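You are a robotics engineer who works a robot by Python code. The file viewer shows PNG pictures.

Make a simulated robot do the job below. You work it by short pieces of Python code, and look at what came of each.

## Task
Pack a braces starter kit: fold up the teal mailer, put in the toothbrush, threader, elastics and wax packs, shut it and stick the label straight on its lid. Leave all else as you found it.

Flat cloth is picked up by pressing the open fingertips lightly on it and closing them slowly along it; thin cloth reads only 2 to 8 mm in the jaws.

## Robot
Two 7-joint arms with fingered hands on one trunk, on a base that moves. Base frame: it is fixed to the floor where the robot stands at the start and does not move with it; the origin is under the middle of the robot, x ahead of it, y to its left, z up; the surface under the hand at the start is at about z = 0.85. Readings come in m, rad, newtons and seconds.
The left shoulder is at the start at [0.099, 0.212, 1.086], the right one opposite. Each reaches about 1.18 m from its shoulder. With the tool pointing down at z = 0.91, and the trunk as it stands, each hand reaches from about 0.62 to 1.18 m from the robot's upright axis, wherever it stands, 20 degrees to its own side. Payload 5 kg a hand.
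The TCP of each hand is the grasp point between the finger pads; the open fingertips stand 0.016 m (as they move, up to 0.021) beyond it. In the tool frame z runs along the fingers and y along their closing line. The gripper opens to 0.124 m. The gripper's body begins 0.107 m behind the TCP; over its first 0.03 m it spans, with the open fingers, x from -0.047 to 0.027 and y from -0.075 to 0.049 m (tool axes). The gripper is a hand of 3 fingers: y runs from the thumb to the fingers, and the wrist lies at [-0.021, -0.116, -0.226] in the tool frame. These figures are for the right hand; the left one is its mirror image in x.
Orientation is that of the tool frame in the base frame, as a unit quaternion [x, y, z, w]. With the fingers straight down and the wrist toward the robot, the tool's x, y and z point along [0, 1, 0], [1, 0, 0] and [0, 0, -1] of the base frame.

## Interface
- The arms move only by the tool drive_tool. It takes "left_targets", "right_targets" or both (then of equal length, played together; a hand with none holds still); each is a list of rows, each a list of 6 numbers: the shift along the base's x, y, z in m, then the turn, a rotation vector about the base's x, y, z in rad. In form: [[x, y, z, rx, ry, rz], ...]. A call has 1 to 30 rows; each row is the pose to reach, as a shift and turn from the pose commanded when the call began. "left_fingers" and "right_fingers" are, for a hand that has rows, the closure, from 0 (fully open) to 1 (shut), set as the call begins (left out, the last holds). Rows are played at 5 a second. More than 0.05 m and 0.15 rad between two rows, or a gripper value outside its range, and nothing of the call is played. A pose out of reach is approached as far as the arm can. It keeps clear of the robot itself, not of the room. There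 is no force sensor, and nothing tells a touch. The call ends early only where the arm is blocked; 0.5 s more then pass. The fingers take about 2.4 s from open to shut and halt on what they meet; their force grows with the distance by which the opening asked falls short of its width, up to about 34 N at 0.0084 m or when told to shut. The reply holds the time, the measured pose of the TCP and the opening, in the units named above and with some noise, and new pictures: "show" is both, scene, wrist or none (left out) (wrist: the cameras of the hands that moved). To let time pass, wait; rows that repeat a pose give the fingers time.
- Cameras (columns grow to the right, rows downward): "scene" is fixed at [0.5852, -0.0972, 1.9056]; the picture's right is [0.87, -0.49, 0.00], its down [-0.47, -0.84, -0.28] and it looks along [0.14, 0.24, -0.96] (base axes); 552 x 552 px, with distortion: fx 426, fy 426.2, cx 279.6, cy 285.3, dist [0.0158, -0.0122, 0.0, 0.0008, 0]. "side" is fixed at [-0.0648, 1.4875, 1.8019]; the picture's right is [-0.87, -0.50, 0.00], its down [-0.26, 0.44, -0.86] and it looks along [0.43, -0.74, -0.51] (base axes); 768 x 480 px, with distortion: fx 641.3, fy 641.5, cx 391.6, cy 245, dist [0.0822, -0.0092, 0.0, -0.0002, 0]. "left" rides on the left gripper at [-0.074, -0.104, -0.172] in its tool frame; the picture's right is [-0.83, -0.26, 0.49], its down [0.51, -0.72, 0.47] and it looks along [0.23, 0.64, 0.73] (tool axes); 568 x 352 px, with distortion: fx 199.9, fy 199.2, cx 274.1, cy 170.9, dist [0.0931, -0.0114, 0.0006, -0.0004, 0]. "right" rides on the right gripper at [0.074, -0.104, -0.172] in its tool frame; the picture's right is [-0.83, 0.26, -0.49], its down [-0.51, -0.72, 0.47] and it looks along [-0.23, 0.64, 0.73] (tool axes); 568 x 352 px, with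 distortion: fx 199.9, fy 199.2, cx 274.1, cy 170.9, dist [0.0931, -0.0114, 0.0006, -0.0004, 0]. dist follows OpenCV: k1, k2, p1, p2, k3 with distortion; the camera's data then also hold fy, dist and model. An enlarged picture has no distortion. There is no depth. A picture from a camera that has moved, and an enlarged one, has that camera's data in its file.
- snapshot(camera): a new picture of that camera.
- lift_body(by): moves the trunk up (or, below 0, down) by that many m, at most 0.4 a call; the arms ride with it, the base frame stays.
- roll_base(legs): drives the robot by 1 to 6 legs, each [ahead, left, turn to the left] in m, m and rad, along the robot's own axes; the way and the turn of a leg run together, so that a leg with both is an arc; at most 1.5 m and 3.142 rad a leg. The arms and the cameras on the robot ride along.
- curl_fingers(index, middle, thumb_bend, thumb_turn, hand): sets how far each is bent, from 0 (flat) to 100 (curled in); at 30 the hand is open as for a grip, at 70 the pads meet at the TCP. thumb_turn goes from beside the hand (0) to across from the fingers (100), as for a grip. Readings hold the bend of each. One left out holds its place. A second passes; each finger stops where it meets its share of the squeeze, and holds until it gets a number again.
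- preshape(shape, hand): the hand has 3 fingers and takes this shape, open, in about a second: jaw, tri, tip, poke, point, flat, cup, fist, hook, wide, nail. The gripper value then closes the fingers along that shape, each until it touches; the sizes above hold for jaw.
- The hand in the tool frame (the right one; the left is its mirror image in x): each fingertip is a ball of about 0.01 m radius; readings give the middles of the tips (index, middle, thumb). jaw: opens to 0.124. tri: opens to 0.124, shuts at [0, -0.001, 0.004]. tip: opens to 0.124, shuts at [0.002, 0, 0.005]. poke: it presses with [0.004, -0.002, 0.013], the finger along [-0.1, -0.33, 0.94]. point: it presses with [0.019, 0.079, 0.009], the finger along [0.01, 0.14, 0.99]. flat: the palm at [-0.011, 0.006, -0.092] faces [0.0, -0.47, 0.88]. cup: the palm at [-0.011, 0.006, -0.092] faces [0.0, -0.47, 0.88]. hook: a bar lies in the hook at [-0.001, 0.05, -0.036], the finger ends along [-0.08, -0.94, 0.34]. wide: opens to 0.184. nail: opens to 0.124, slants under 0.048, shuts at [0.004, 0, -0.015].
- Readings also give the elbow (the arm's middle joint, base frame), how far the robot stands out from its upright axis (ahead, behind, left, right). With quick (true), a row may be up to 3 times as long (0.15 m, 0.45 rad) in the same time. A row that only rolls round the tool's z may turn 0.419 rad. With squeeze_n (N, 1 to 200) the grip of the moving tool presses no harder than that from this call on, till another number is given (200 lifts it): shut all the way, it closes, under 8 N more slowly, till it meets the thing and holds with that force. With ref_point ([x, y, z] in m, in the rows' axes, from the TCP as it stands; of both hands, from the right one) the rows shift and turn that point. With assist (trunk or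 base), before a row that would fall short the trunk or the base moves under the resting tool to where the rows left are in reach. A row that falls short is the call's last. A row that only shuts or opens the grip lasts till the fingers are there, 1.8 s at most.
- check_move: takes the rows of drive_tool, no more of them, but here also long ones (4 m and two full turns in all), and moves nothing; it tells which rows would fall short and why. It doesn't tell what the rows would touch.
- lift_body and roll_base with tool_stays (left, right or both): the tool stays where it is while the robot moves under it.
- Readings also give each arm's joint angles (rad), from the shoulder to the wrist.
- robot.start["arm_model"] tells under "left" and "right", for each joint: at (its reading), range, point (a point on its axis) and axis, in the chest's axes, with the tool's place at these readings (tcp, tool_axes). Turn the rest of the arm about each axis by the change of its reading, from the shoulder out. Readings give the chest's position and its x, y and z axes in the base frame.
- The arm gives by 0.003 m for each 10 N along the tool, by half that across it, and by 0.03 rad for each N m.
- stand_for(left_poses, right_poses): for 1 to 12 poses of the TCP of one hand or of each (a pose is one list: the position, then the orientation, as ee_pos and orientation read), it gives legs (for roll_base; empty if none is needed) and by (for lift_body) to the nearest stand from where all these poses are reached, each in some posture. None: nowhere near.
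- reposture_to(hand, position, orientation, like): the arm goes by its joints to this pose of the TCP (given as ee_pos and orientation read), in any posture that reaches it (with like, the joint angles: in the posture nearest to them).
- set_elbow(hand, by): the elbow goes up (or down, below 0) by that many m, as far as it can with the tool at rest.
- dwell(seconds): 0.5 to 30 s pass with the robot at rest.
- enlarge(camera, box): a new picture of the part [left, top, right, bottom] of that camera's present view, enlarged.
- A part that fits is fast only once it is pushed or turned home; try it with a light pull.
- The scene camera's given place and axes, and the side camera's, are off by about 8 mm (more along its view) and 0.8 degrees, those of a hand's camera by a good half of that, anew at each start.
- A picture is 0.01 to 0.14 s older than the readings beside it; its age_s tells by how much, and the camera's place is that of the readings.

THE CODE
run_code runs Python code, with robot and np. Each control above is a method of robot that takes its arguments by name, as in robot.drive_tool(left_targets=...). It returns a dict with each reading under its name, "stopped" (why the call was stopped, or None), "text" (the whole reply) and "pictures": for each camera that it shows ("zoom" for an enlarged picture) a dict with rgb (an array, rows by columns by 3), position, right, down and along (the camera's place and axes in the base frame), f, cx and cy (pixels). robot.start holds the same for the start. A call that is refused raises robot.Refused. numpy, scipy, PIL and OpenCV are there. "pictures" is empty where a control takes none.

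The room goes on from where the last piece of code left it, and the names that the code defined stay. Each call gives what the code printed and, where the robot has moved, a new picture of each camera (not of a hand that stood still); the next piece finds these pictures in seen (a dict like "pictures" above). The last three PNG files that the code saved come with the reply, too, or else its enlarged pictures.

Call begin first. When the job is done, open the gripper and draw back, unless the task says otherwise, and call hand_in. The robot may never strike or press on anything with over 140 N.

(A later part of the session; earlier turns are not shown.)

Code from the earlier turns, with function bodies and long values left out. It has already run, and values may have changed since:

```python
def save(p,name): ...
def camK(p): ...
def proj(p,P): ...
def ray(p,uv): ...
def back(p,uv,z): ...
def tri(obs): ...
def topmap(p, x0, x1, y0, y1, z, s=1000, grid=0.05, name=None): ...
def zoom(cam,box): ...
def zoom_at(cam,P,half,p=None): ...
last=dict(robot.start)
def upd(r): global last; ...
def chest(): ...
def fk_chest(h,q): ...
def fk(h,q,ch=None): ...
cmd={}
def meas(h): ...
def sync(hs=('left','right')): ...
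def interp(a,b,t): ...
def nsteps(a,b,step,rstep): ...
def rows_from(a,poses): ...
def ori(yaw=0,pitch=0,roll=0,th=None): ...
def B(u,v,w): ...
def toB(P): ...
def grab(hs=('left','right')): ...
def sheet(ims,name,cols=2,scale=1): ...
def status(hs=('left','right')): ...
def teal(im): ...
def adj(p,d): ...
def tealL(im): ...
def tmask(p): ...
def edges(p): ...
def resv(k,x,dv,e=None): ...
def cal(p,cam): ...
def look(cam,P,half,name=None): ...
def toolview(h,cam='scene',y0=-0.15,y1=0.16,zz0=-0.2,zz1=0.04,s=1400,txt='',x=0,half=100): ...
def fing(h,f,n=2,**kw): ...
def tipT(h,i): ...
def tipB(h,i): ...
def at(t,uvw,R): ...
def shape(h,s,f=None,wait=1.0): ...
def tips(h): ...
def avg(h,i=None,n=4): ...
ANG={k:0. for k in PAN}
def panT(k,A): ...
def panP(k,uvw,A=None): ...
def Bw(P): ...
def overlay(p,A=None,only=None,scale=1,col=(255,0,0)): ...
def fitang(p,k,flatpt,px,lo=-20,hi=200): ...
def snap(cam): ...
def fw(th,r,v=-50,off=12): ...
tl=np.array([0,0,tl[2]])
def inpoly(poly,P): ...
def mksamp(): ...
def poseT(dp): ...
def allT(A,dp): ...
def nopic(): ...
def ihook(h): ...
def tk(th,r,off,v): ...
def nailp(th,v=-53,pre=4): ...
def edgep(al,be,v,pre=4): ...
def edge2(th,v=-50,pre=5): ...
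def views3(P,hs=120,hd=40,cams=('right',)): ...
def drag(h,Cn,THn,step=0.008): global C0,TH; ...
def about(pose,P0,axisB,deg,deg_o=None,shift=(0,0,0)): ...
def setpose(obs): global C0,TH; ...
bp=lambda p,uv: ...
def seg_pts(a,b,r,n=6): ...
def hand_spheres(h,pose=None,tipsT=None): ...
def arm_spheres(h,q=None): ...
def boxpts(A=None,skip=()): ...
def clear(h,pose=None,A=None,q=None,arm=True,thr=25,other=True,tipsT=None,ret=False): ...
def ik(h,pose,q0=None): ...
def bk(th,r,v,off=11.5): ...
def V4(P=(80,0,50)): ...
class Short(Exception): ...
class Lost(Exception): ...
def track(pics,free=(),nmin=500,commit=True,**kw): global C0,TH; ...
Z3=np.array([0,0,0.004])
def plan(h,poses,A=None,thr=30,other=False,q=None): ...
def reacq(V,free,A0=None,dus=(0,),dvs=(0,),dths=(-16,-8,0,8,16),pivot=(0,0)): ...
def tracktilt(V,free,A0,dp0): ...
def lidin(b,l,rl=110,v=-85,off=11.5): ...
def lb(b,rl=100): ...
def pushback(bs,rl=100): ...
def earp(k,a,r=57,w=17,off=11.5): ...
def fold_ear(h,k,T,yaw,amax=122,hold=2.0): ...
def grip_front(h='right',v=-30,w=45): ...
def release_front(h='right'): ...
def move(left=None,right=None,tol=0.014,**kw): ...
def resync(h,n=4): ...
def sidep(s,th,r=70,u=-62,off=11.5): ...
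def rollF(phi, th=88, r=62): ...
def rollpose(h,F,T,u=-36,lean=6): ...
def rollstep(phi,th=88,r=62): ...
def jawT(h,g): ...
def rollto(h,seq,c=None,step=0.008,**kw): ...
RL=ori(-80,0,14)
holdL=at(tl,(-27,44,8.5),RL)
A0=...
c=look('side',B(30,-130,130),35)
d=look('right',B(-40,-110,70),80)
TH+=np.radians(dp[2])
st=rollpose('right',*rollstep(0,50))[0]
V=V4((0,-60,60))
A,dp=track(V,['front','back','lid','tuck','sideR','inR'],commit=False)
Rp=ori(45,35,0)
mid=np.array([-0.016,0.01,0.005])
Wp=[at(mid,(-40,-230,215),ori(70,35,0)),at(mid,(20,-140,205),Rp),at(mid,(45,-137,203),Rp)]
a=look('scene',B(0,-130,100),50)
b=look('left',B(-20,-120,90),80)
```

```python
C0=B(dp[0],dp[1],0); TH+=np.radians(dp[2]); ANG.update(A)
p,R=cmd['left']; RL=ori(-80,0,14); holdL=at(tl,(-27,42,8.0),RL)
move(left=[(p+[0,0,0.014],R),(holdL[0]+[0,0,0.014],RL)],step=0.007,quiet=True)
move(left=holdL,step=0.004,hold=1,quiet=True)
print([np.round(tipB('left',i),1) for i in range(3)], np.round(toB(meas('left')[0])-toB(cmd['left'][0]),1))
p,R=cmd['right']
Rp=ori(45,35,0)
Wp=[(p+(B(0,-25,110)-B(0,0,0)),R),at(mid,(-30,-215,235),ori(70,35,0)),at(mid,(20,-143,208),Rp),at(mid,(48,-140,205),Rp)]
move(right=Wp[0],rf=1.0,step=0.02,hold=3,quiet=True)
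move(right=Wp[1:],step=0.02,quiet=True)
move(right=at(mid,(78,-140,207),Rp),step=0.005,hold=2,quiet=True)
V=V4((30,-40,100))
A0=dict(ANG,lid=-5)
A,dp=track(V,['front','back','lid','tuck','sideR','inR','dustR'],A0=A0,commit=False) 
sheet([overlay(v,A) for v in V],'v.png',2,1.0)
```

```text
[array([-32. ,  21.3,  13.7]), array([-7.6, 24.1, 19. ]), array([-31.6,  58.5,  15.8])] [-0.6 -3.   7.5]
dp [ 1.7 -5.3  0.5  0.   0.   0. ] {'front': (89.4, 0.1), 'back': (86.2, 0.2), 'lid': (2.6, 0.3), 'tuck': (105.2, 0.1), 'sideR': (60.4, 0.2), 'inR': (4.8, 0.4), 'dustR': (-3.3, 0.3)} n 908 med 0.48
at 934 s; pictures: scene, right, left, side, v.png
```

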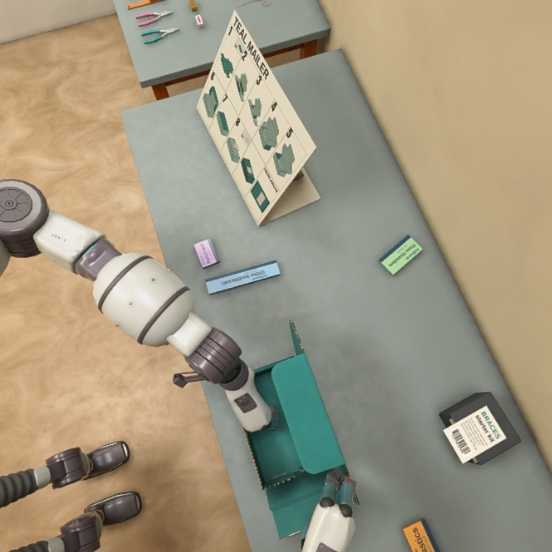

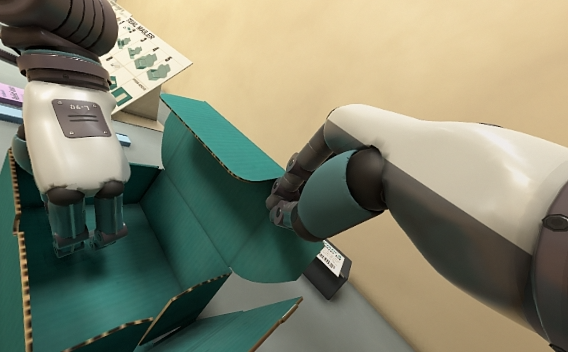

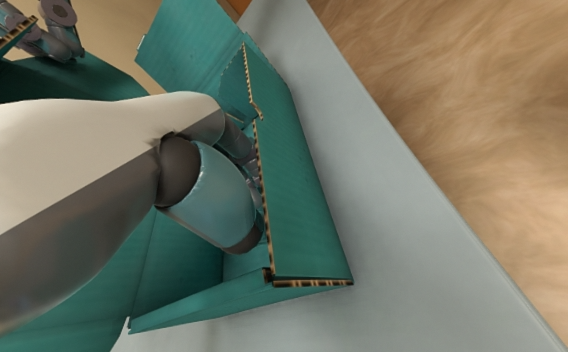

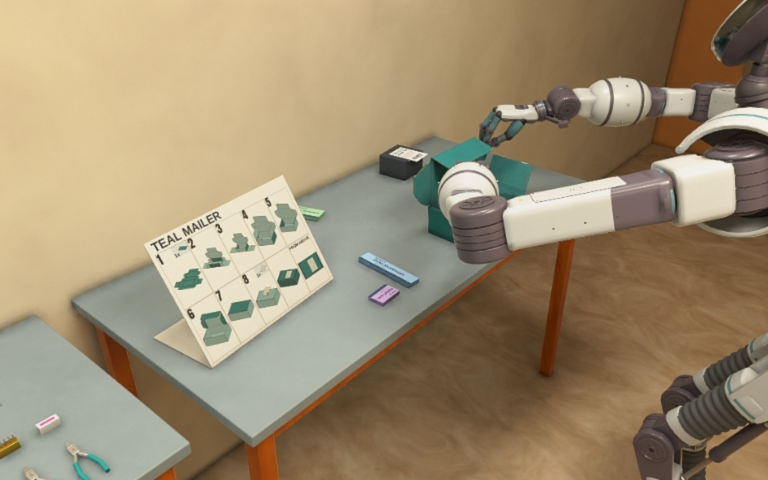

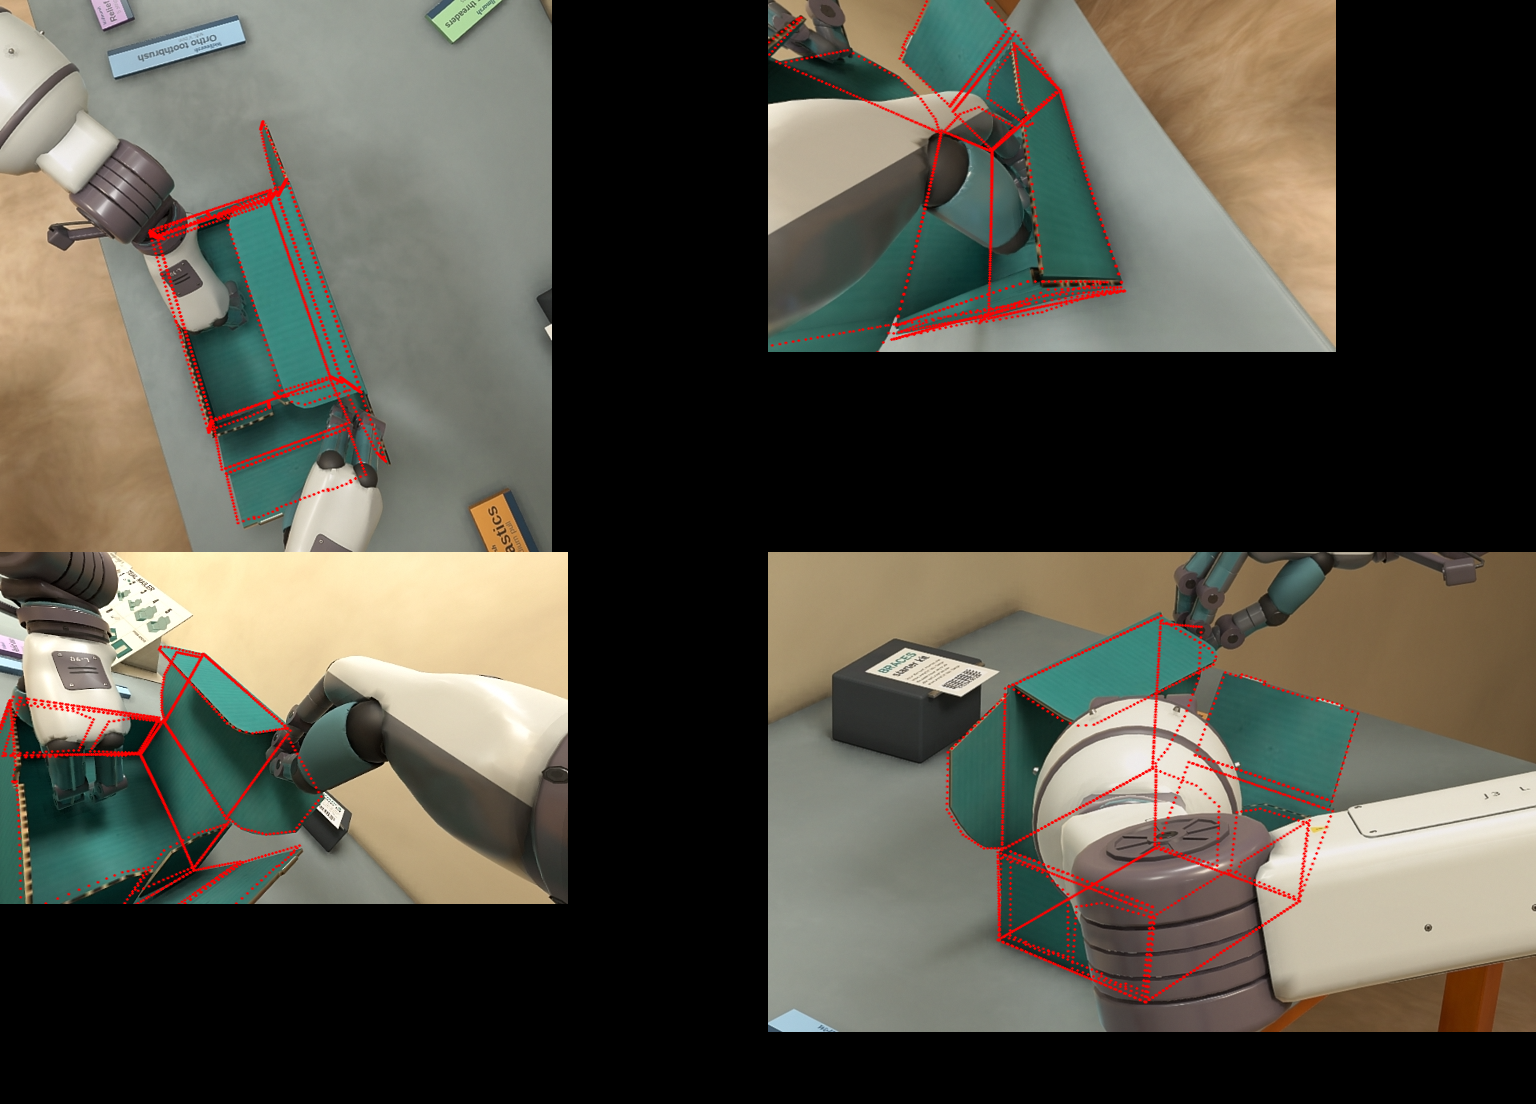

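```python
C0=B(dp[0],dp[1],0); TH+=np.radians(dp[2]); ANG.update(A)
Rp=cmd['right'][1]
move(right=at(mid,(100,-136,205),Rp),step=0.005,hold=2,quiet=True)
upd(robot.dwell(seconds=2))
V=V4((30,-40,100))
A0=dict(ANG,lid=-5,back=85)
A,dp=track(V,['front','back','lid','tuck','sideR','inR','dustR'],A0=A0,commit=False) 
move(right=at(mid,(35,-140,208),Rp),step=0.008,hold=2,quiet=True)
upd(robot.dwell(seconds=1))
V=V4((30,-40,100))
A,dp=track(V,['front','back','lid','tuck','sideR','inR','dustR','efR','ebR'],commit=False) 
sheet([overlay(v,A) for v in V],'v.png',2,1.0)
```

```text
dp [0.4 0.6 0.  0.  0.  0. ] {'front': (89.4, 0.2), 'back': (86.2, 0.2), 'lid': (-7.5, 0.3), 'tuck': (105.4, 0.1), 'sideR': (58.9, 0.2), 'inR': (6.6, 0.4), 'dustR': (-3.8, 0.3)} n 901 med 0.51
dp [0.5 0.3 0.1 0.  0.  0. ] {'front': (88.5, 0.1), 'back': (85.7, 0.2), 'lid': (-0.7, 0.3), 'tuck': (105.0, 0.1), 'sideR': (59.0, 0.2), 'inR': (6.5, 0.4), 'dustR': (-2.7, 0.3), 'efR': (86.0, 0.3), 'ebR': (91.9, 0.2)} n 1037 med 0.51
at 941 s; pictures: scene, right, side, v.png
```

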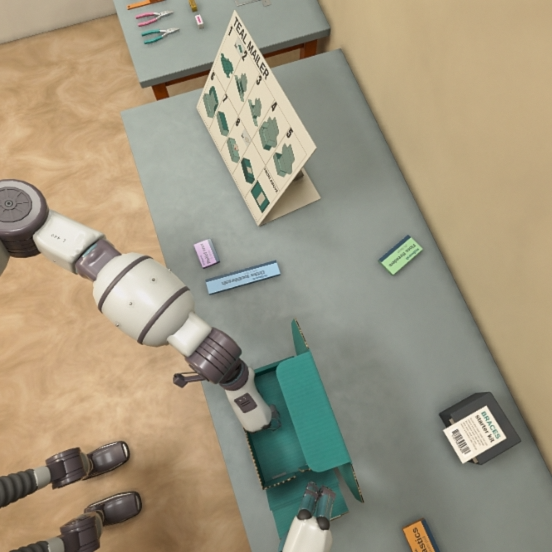

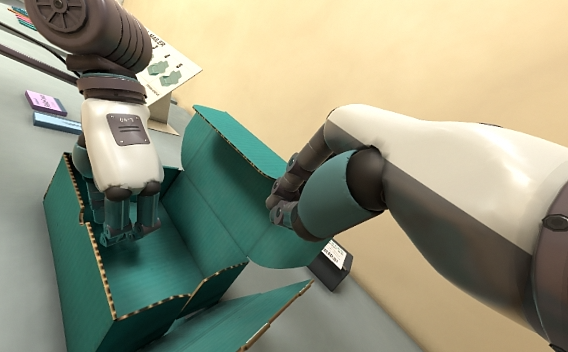

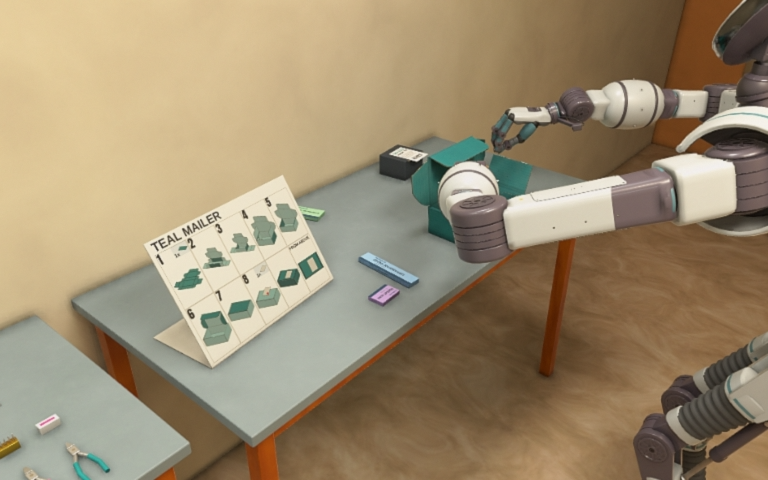

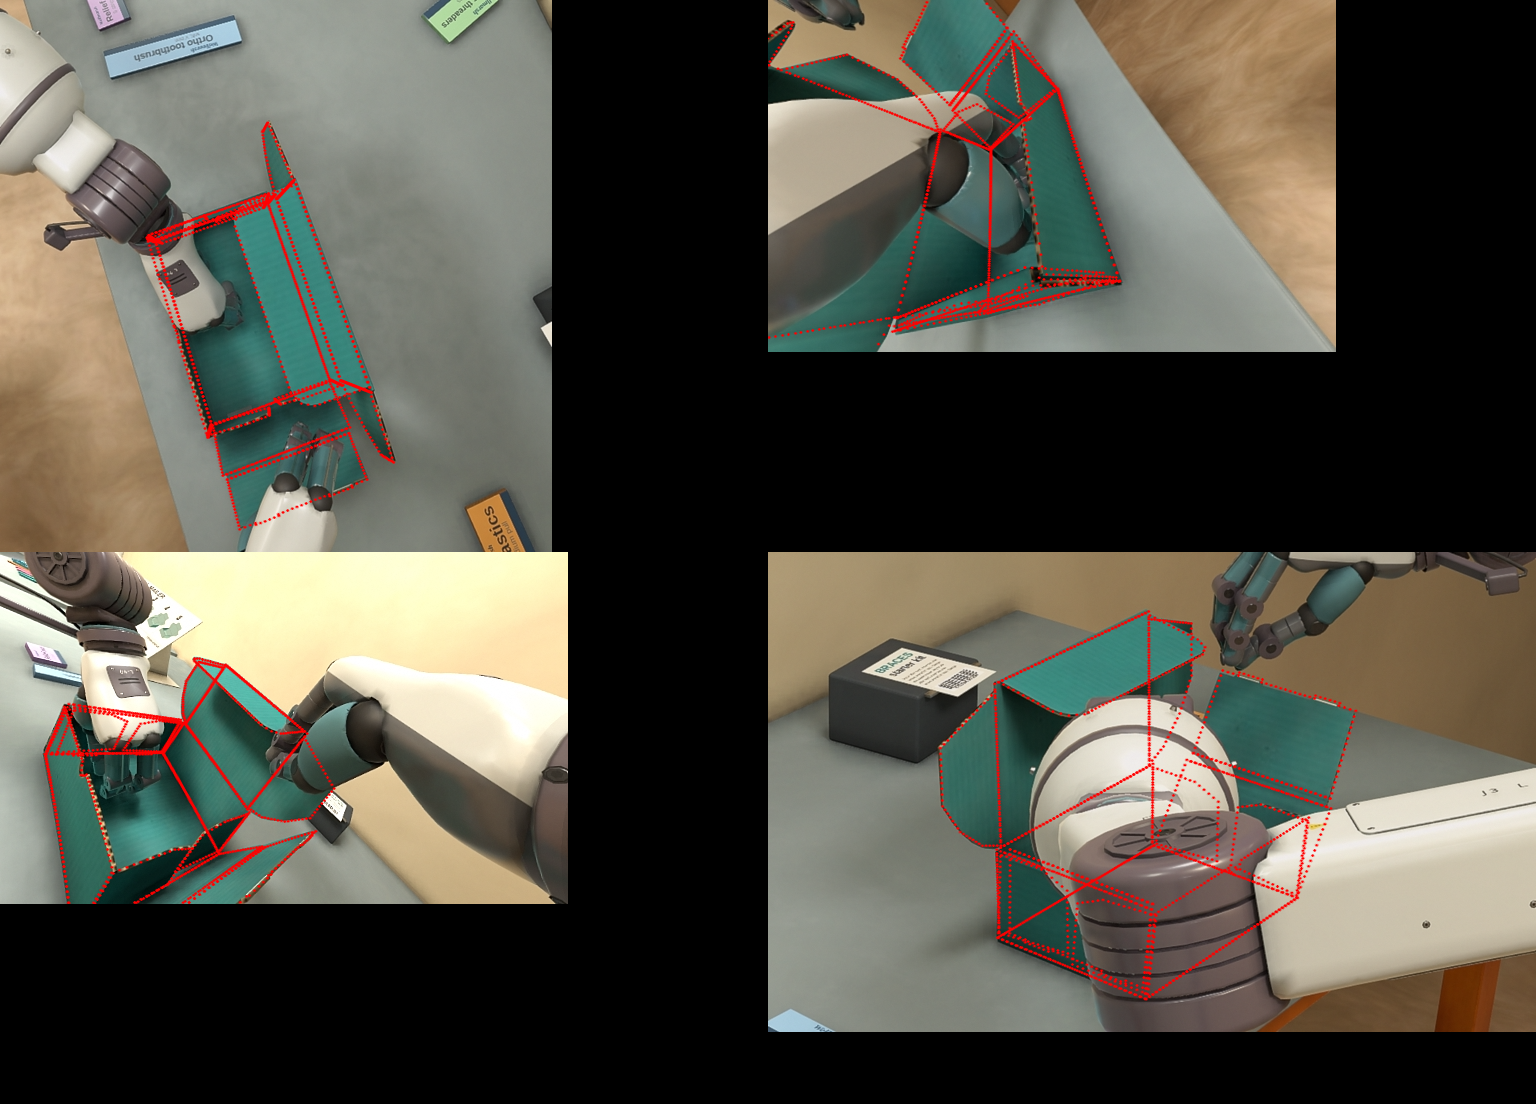

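```python
C0=B(dp[0],dp[1],0); TH+=np.radians(dp[2]); ANG.update(A)
st=rollpose('right',*rollstep(0,50))[0]; out=B(0,-35,0)-B(0,0,0)
Wp=[at(mid,(-30,-215,235),ori(70,35,0)),(st[0]+out+[0,0,0.11],st[1]),(st[0]+out,st[1])]
plan('right',Wp,thr=25,other=True)
move(right=Wp[:2],step=0.02,quiet=True)
move(right=Wp[2],rf=0.467,step=0.012,hold=2,quiet=True)
move(right=st,step=0.012,quiet=True)
rollto('right',[(0,60),(0,70),(0,78),(0,84)],c=-1,step=0.006)
V=V4((0,-60,60))
A0=dict(ANG); A0.update(sideR=81,inR=7)
A,dp=track(V,['front','back','lid','tuck','sideR','inR'],A0=A0,commit=False) 
sheet([overlay(v,A) for v in V],'v.png',2,1.0)
```

```text
0 [ 1.09  1.01 -0.58  1.82  2.06 -0.89 -0.88] 0.0 right clear: 
1 [ 1.08  0.9  -0.47  1.49  2.29 -1.32 -1.34] 0.0 right clear: 
2 [ 0.98  0.84 -0.49  1.39  2.27 -1.33 -1.51] 0.0 right clear: 
(0, 84) aim [[-28.0, 155.0], [-94.0, 99.0]] is [[-28, 155], [-29, 157], [-96, 101]] err [-0.1 -1.3  1.1]
dp [ 0.2 -0.4 -0.1  0.   0.   0. ] {'front': (89.0, 0.1), 'back': (85.8, 0.2), 'lid': (-0.7, 0.3), 'tuck': (105.1, 0.1), 'sideR': (81.2, 0.3), 'inR': (8.5, 0.7)} n 758 med 0.41
at 952 s; pictures: scene, right, side, v.png
```

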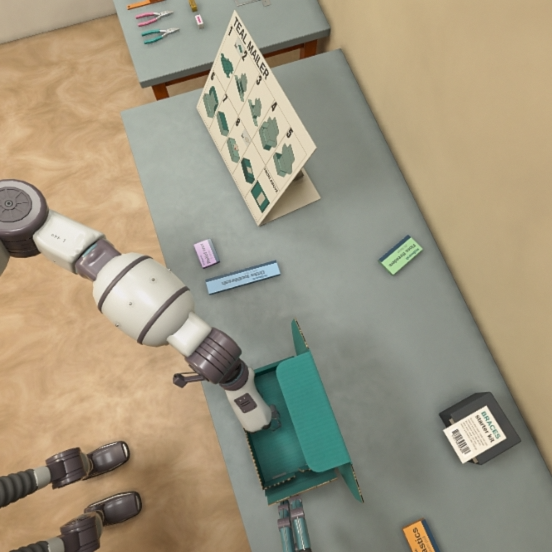

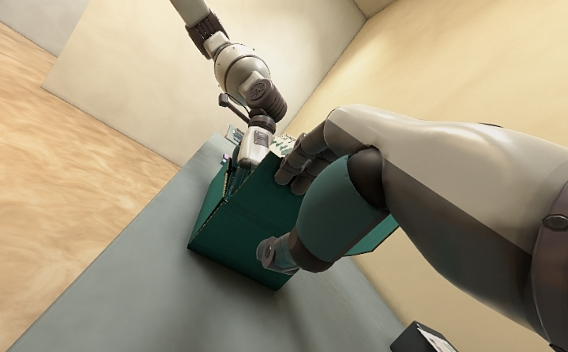

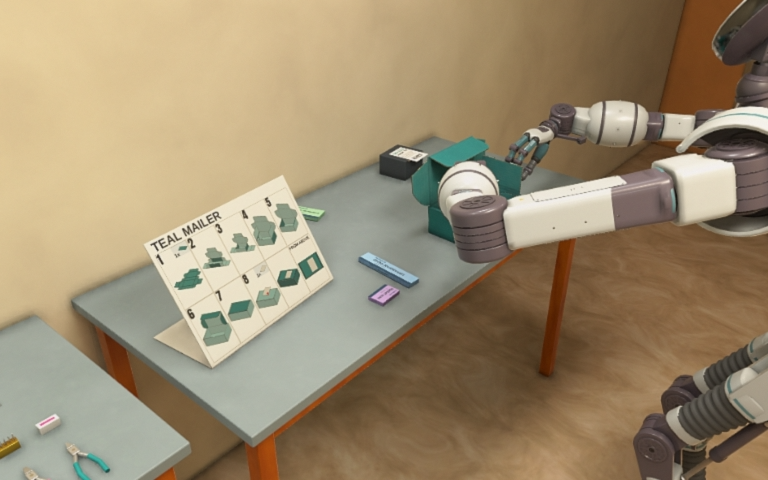

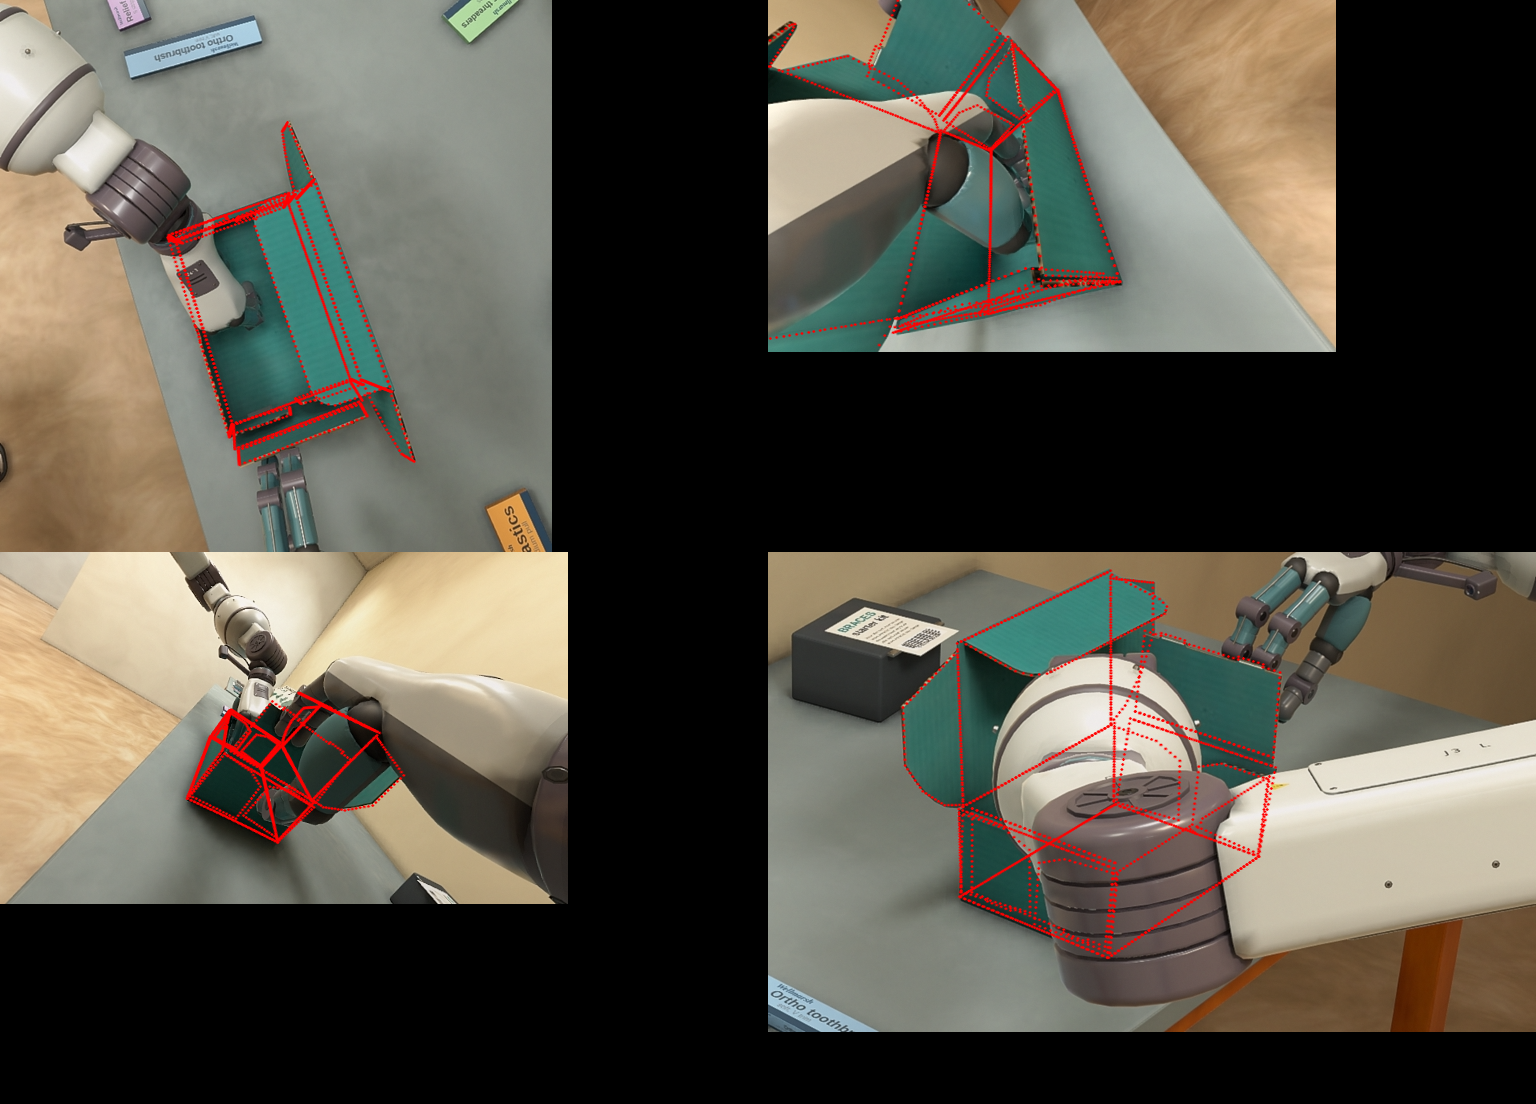

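```python
rollto('right',[(15,88),(30,88),(45,88)],c=-1,step=0.007)
V=V4((0,-60,60))
A0=dict(ANG); A0.update(sideR=87,inR=23,topR=23)
A,dp=track(V,['front','back','lid','tuck','sideR','inR'],A0=A0,commit=False) 
if abs(dp[1])<5:
    rollto('right',[(62,88),(75,88),(90,88)],c=-1,step=0.007)
    V=V4((0,-60,60))
    A0=dict(ANG); A0.update(sideR=88,inR=45,topR=45)
    A,dp=track(V,['front','back','lid','tuck','sideR','inR'],A0=A0,commit=False) 
sheet([overlay(v,A) for v in V],'v.png',2,1.0)
```

```text
(45, 88) aim [[34.0, 147.0], [-32.0, 92.0]] is [[33, 148], [31, 149], [-36, 94]] err [ 1.6 -1.9  1.7]
dp [ 0.5 -0.6 -0.1  0.   0.   0. ] {'front': (89.1, 0.1), 'back': (86.0, 0.2), 'lid': (-0.9, 0.3), 'tuck': (105.2, 0.1), 'sideR': (85.6, 0.2), 'inR': (27.2, 0.2)} n 744 med 0.38
(90, 88) aim [[64.0, 106.0], [-15.0, 72.0]] is [[62, 105], [61, 108], [-18, 74]] err [ 0.8 -1.8  0.8]
dp [ 1.2 -0.4 -0.   0.   0.   0. ] {'front': (88.6, 0.2), 'back': (86.7, 0.2), 'lid': (-1.8, 0.3), 'tuck': (105.2, 0.1), 'sideR': (89.5, 0.3), 'inR': (45.8, 0.4)} n 644 med 0.38
at 957 s; pictures: scene, right, side, v.png
```

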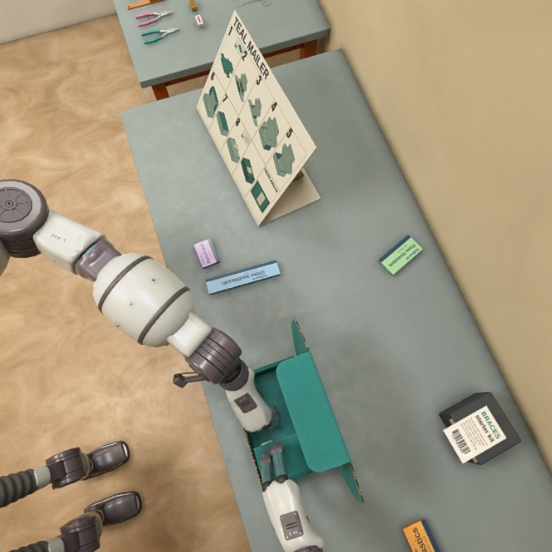

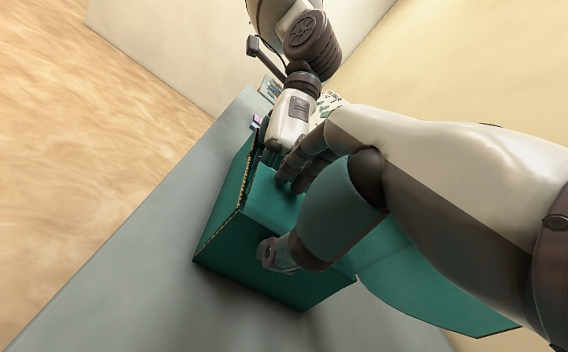

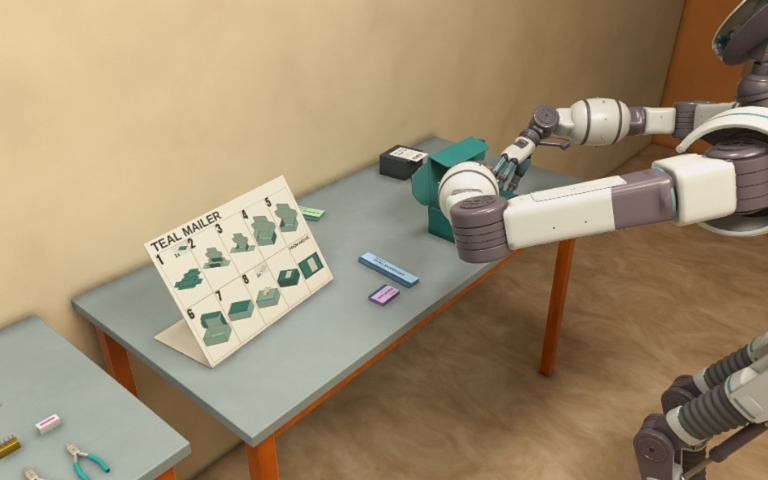

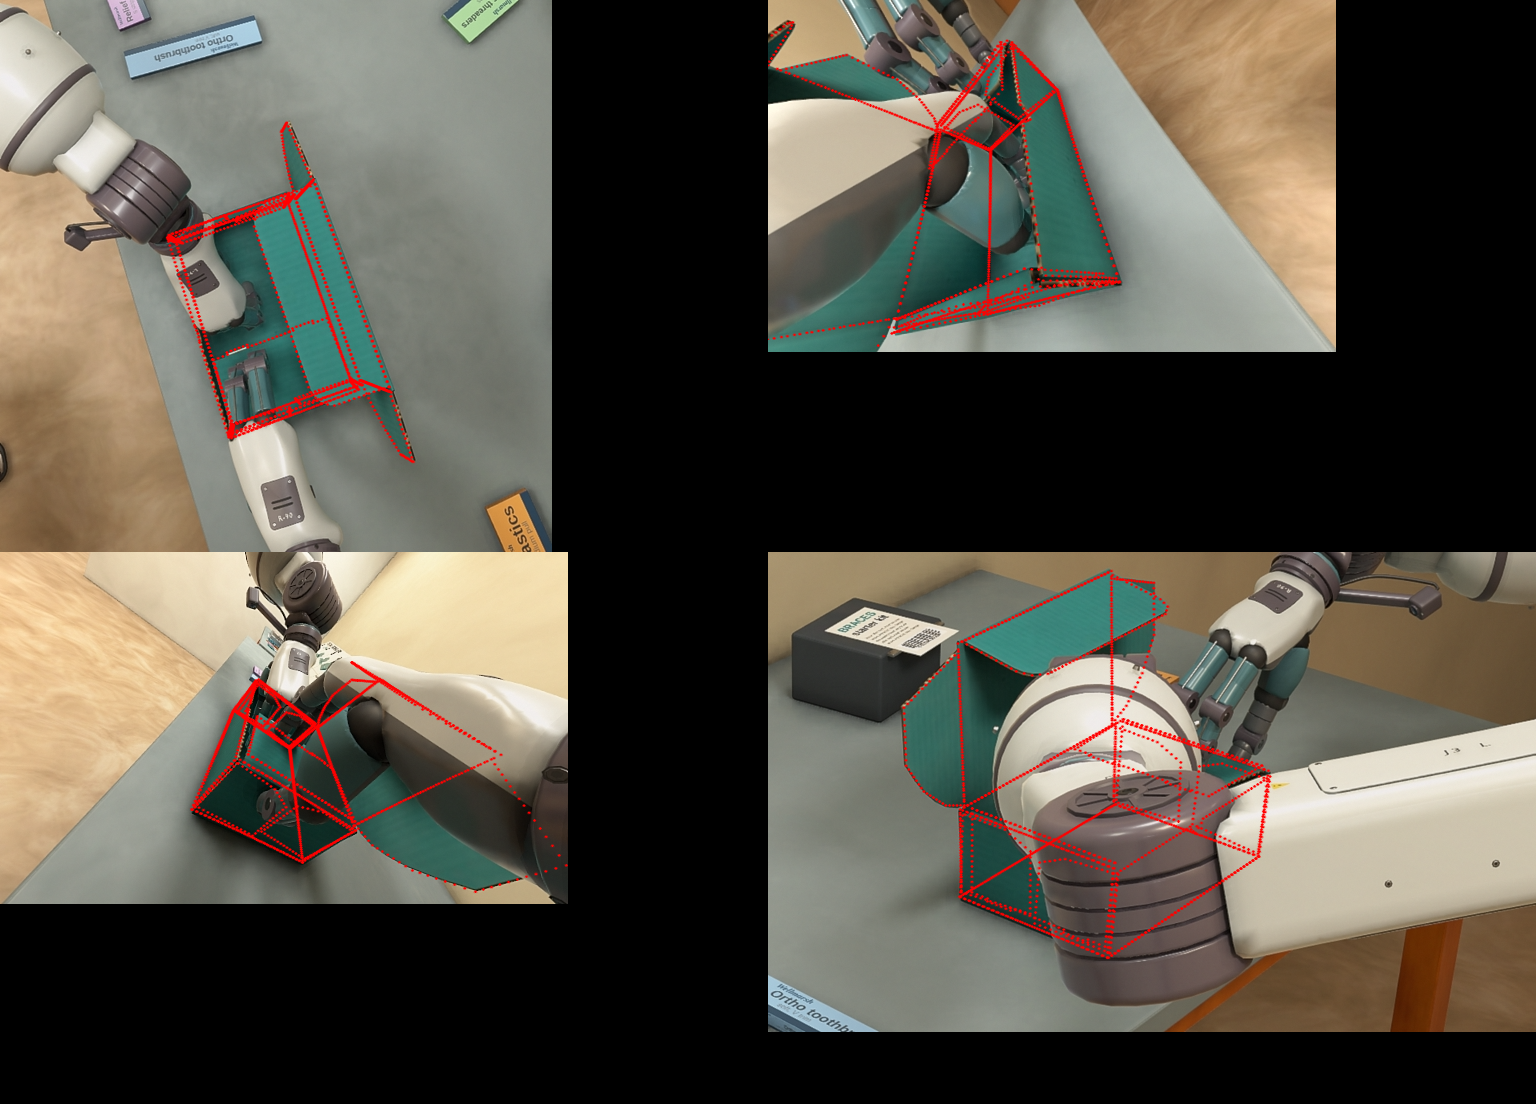

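```python
C0=B(dp[0],dp[1],0); TH+=np.radians(dp[2]); ANG.update(A)
def rto(h,seq,c=None,step=0.006,**kw):
    W_=[rollpose(h,F,T) for F,T in seq]; f={('lf' if h=='left' else 'rf'):(W_[-1][1] if c is None else c)} if c!=-1 else {}
    move(**{h:[w[0] for w in W_]},step=step,rstep=0.05,hold=2,quiet=True,**f,**kw)
    s=1 if h=='left' else -1; T_=[tipB(h,i) for i in range(3)]
    print('aim',np.round(seq[-1]).tolist(),'c %.2f'%W_[-1][1],'is',[[round(118.3-s*t[1]),round(t[2])] for t in T_],'err',np.round(toB(meas(h)[0])-toB(cmd[h][0]),1))
rto('right',[(rollF(101,89),(-15,69)),(rollF(112,89),(-15,66))],c=-1)
rto('right',[(rollF(124,90,60),(-14,62)),(rollF(135,90,58),(-14,58))])
rto('right',[(rollF(143,90,56),(-14,53)),(rollF(152,90,54),(-14,49))])
V=V4((0,-60,60))
A0=dict(ANG); A0.update(sideR=90,inR=76,topR=76)
A,dp=track(V,['front','back','lid','tuck','sideR','inR'],A0=A0,commit=False) 
sheet([overlay(v,A) for v in V],'v.png',2,1.0)
```

```text
aim [[67.0, 80.0], [-15.0, 66.0]] c 0.49 is [[68, 78], [69, 80], [-16, 67]] err [ 0.7  0.8 -0.4]
aim [[57.0, 57.0], [-14.0, 58.0]] c 0.59 is [[49, 59], [50, 61], [-13, 63]] err [ 1.4 -2.8  2.4]
aim [[43.0, 46.0], [-14.0, 49.0]] c 0.70 is [[39, 45], [38, 48], [-10, 51]] err [ 0.5 -0.3  0.7]
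dp [-1.4  4.9  0.2  0.   0.   0. ] {'front': (89.8, 0.2), 'back': (87.1, 0.2), 'lid': (-1.6, 0.3), 'tuck': (104.5, 0.1), 'sideR': (89.3, 0.3), 'inR': (86.2, 1.7)} n 667 med 0.41
at 962 s; pictures: scene, right, side, v.png
```

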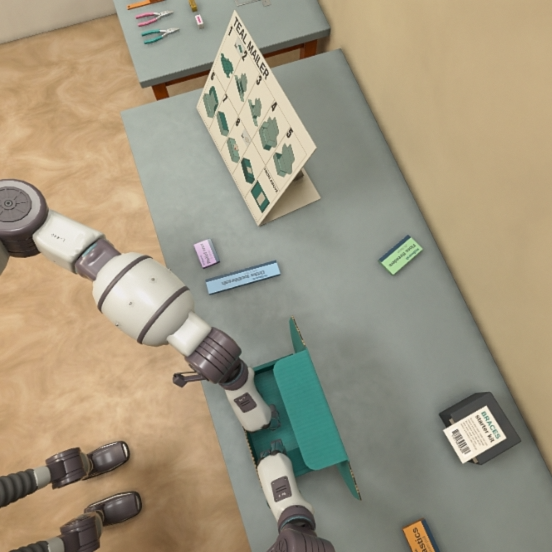

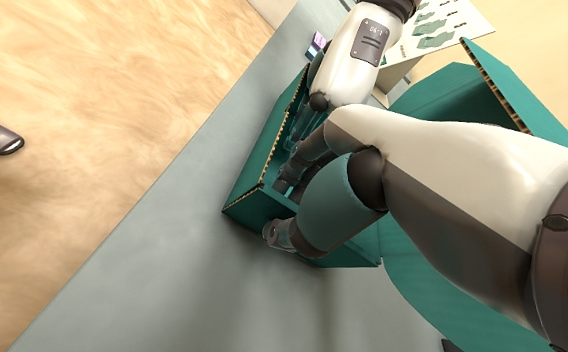

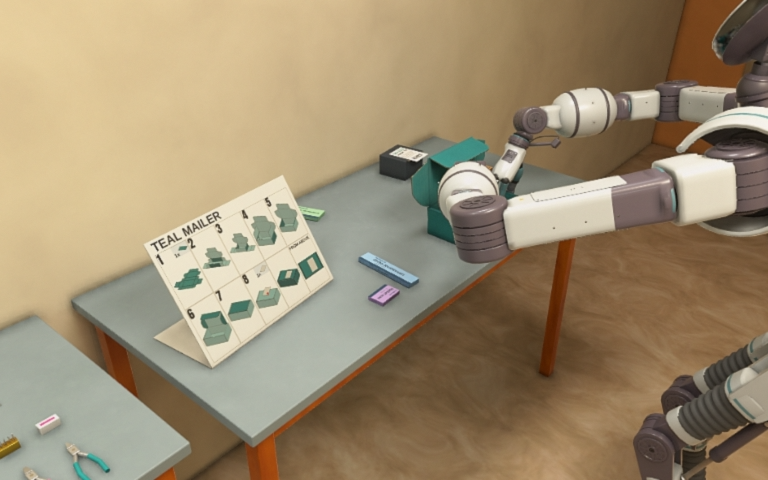

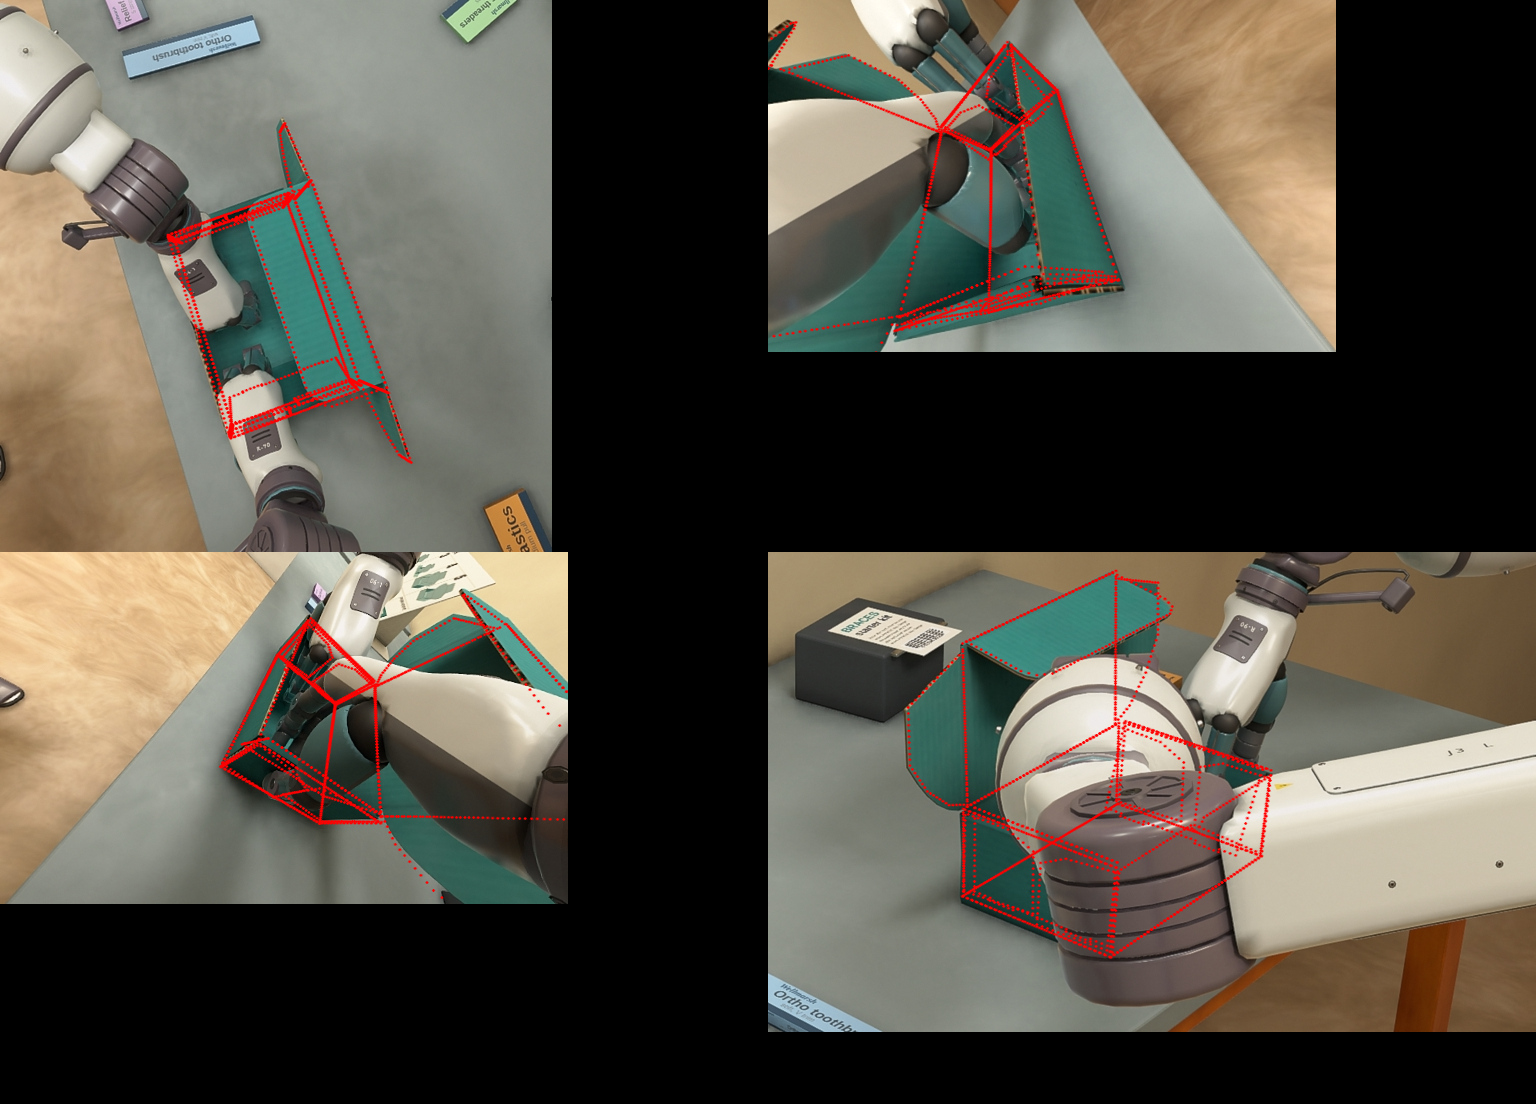

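```python
C0=B(dp[0],dp[1],0); TH+=np.radians(dp[2]); ANG.update(A)
ps=rollpose('right',(21,46),(-12,46))
move(right=ps[0],rf=0.88,step=0.002,rstep=0.05,hold=3,quiet=True,squeeze_n=20)
print(last['right_finger_gap'],[np.round(tipB('right',i),1) for i in range(3)])
fing('right',1.0,6,squeeze_n=200)
upd(robot.dwell(seconds=1.5))
print(last['right_finger_gap'],[np.round(tipB('right',i),1) for i in range(3)], np.round(toB(meas('right')[0])-toB(cmd['right'][0]),1))
a=look('right',B(-60,-112,60),50); b=look('left',B(-40,-108,50),50); c=look('scene',B(-10,-112,60),45)
sheet([a,b,c],'v.png',2,1.0)
```

```text
0.0207 [array([-44.1, -96.3,  47.7]), array([-19.4, -96.6,  49.6]), array([ -35.7, -131.6,   50.3])]
0.0134 [array([ -42.7, -106.6,   48.2]), array([ -21.3, -105.7,   50.9]), array([ -35.5, -129.5,   50.7])] [ 0.3 -3.9  1.5]
at 967 s; pictures: scene, right, side, v.png
```

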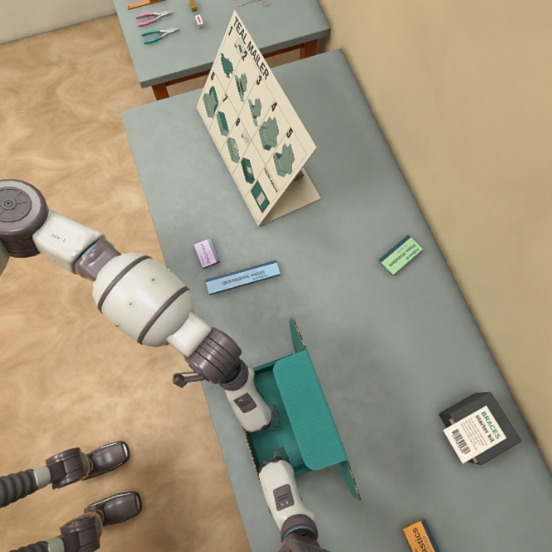

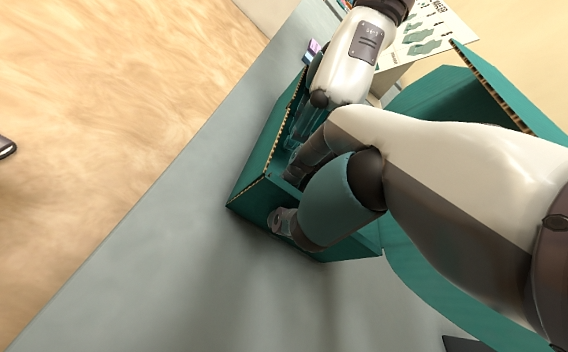

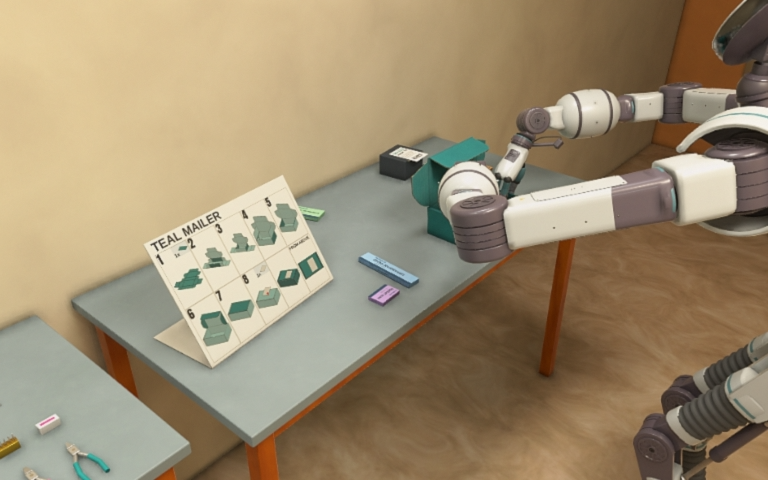

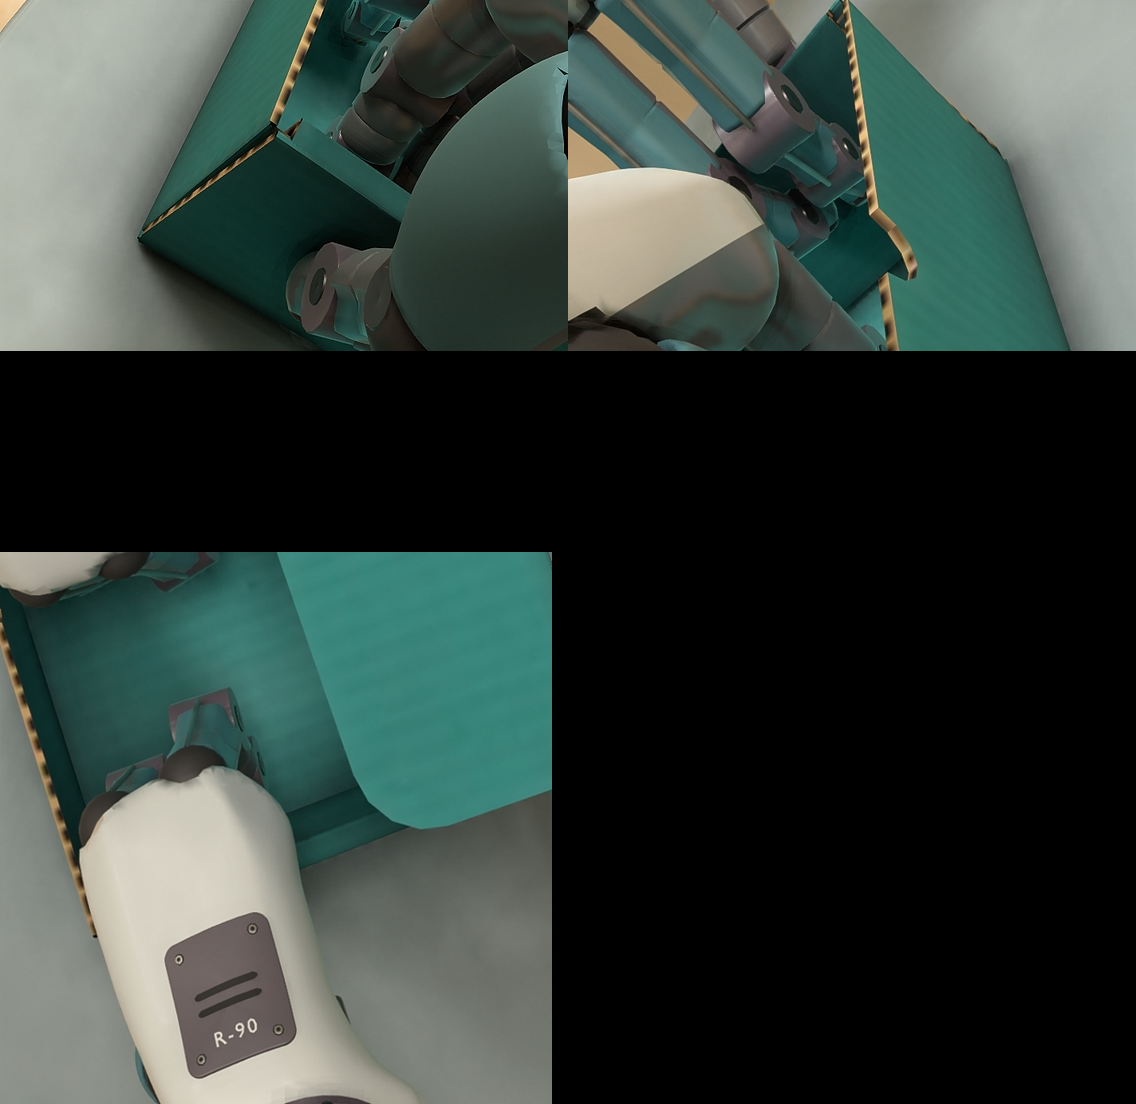

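```python
fing('right',0.72,6,squeeze_n=200)
p,R=cmd['right']
move(right=(p+np.array([0,0,0.03]),R),step=0.006,quiet=True)
move(right=[(p+np.array([0,0,0.08]),R),at(Z3,(-70,-170,190),ori(70,10,0))],step=0.015,quiet=True)
p,R=cmd['left']; zt=R.as_matrix()[:,2]
move(left=(p-0.012*zt,R),step=0.004,quiet=True)
move(left=[(p-0.09*zt,R),(p-0.17*zt,R),at(Z3,(-100,150,200),ori(-60,10,0))],step=0.02,quiet=True)
V=V4((0,0,60))
A0=dict(ANG); A0.update(sideR=89,inR=91,topR=90,sideL=89,inL=91,topL=90)
A,dp=track(V,['front','back','lid','tuck','sideR','sideL'],A0=A0) 
a=look('scene',B(0,0,40),85); b=look('left',B(0,-100,30),60); c=look('right',B(0,100,30),60); d=look('side',B(0,0,50),45)
sheet([a,b,c,d],'v.png',2,1.0)
```

```text
dp [-0.7 -2.5 -0.   0.   0.   0. ] {'front': (86.7, 0.2), 'back': (87.1, 0.2), 'lid': (-1.2, 0.3), 'tuck': (104.6, 0.2), 'sideR': (86.6, 0.4), 'sideL': (90.3, 0.4)} n 738 med 0.51
at 978 s; pictures: scene, right, left, side, v.png
```

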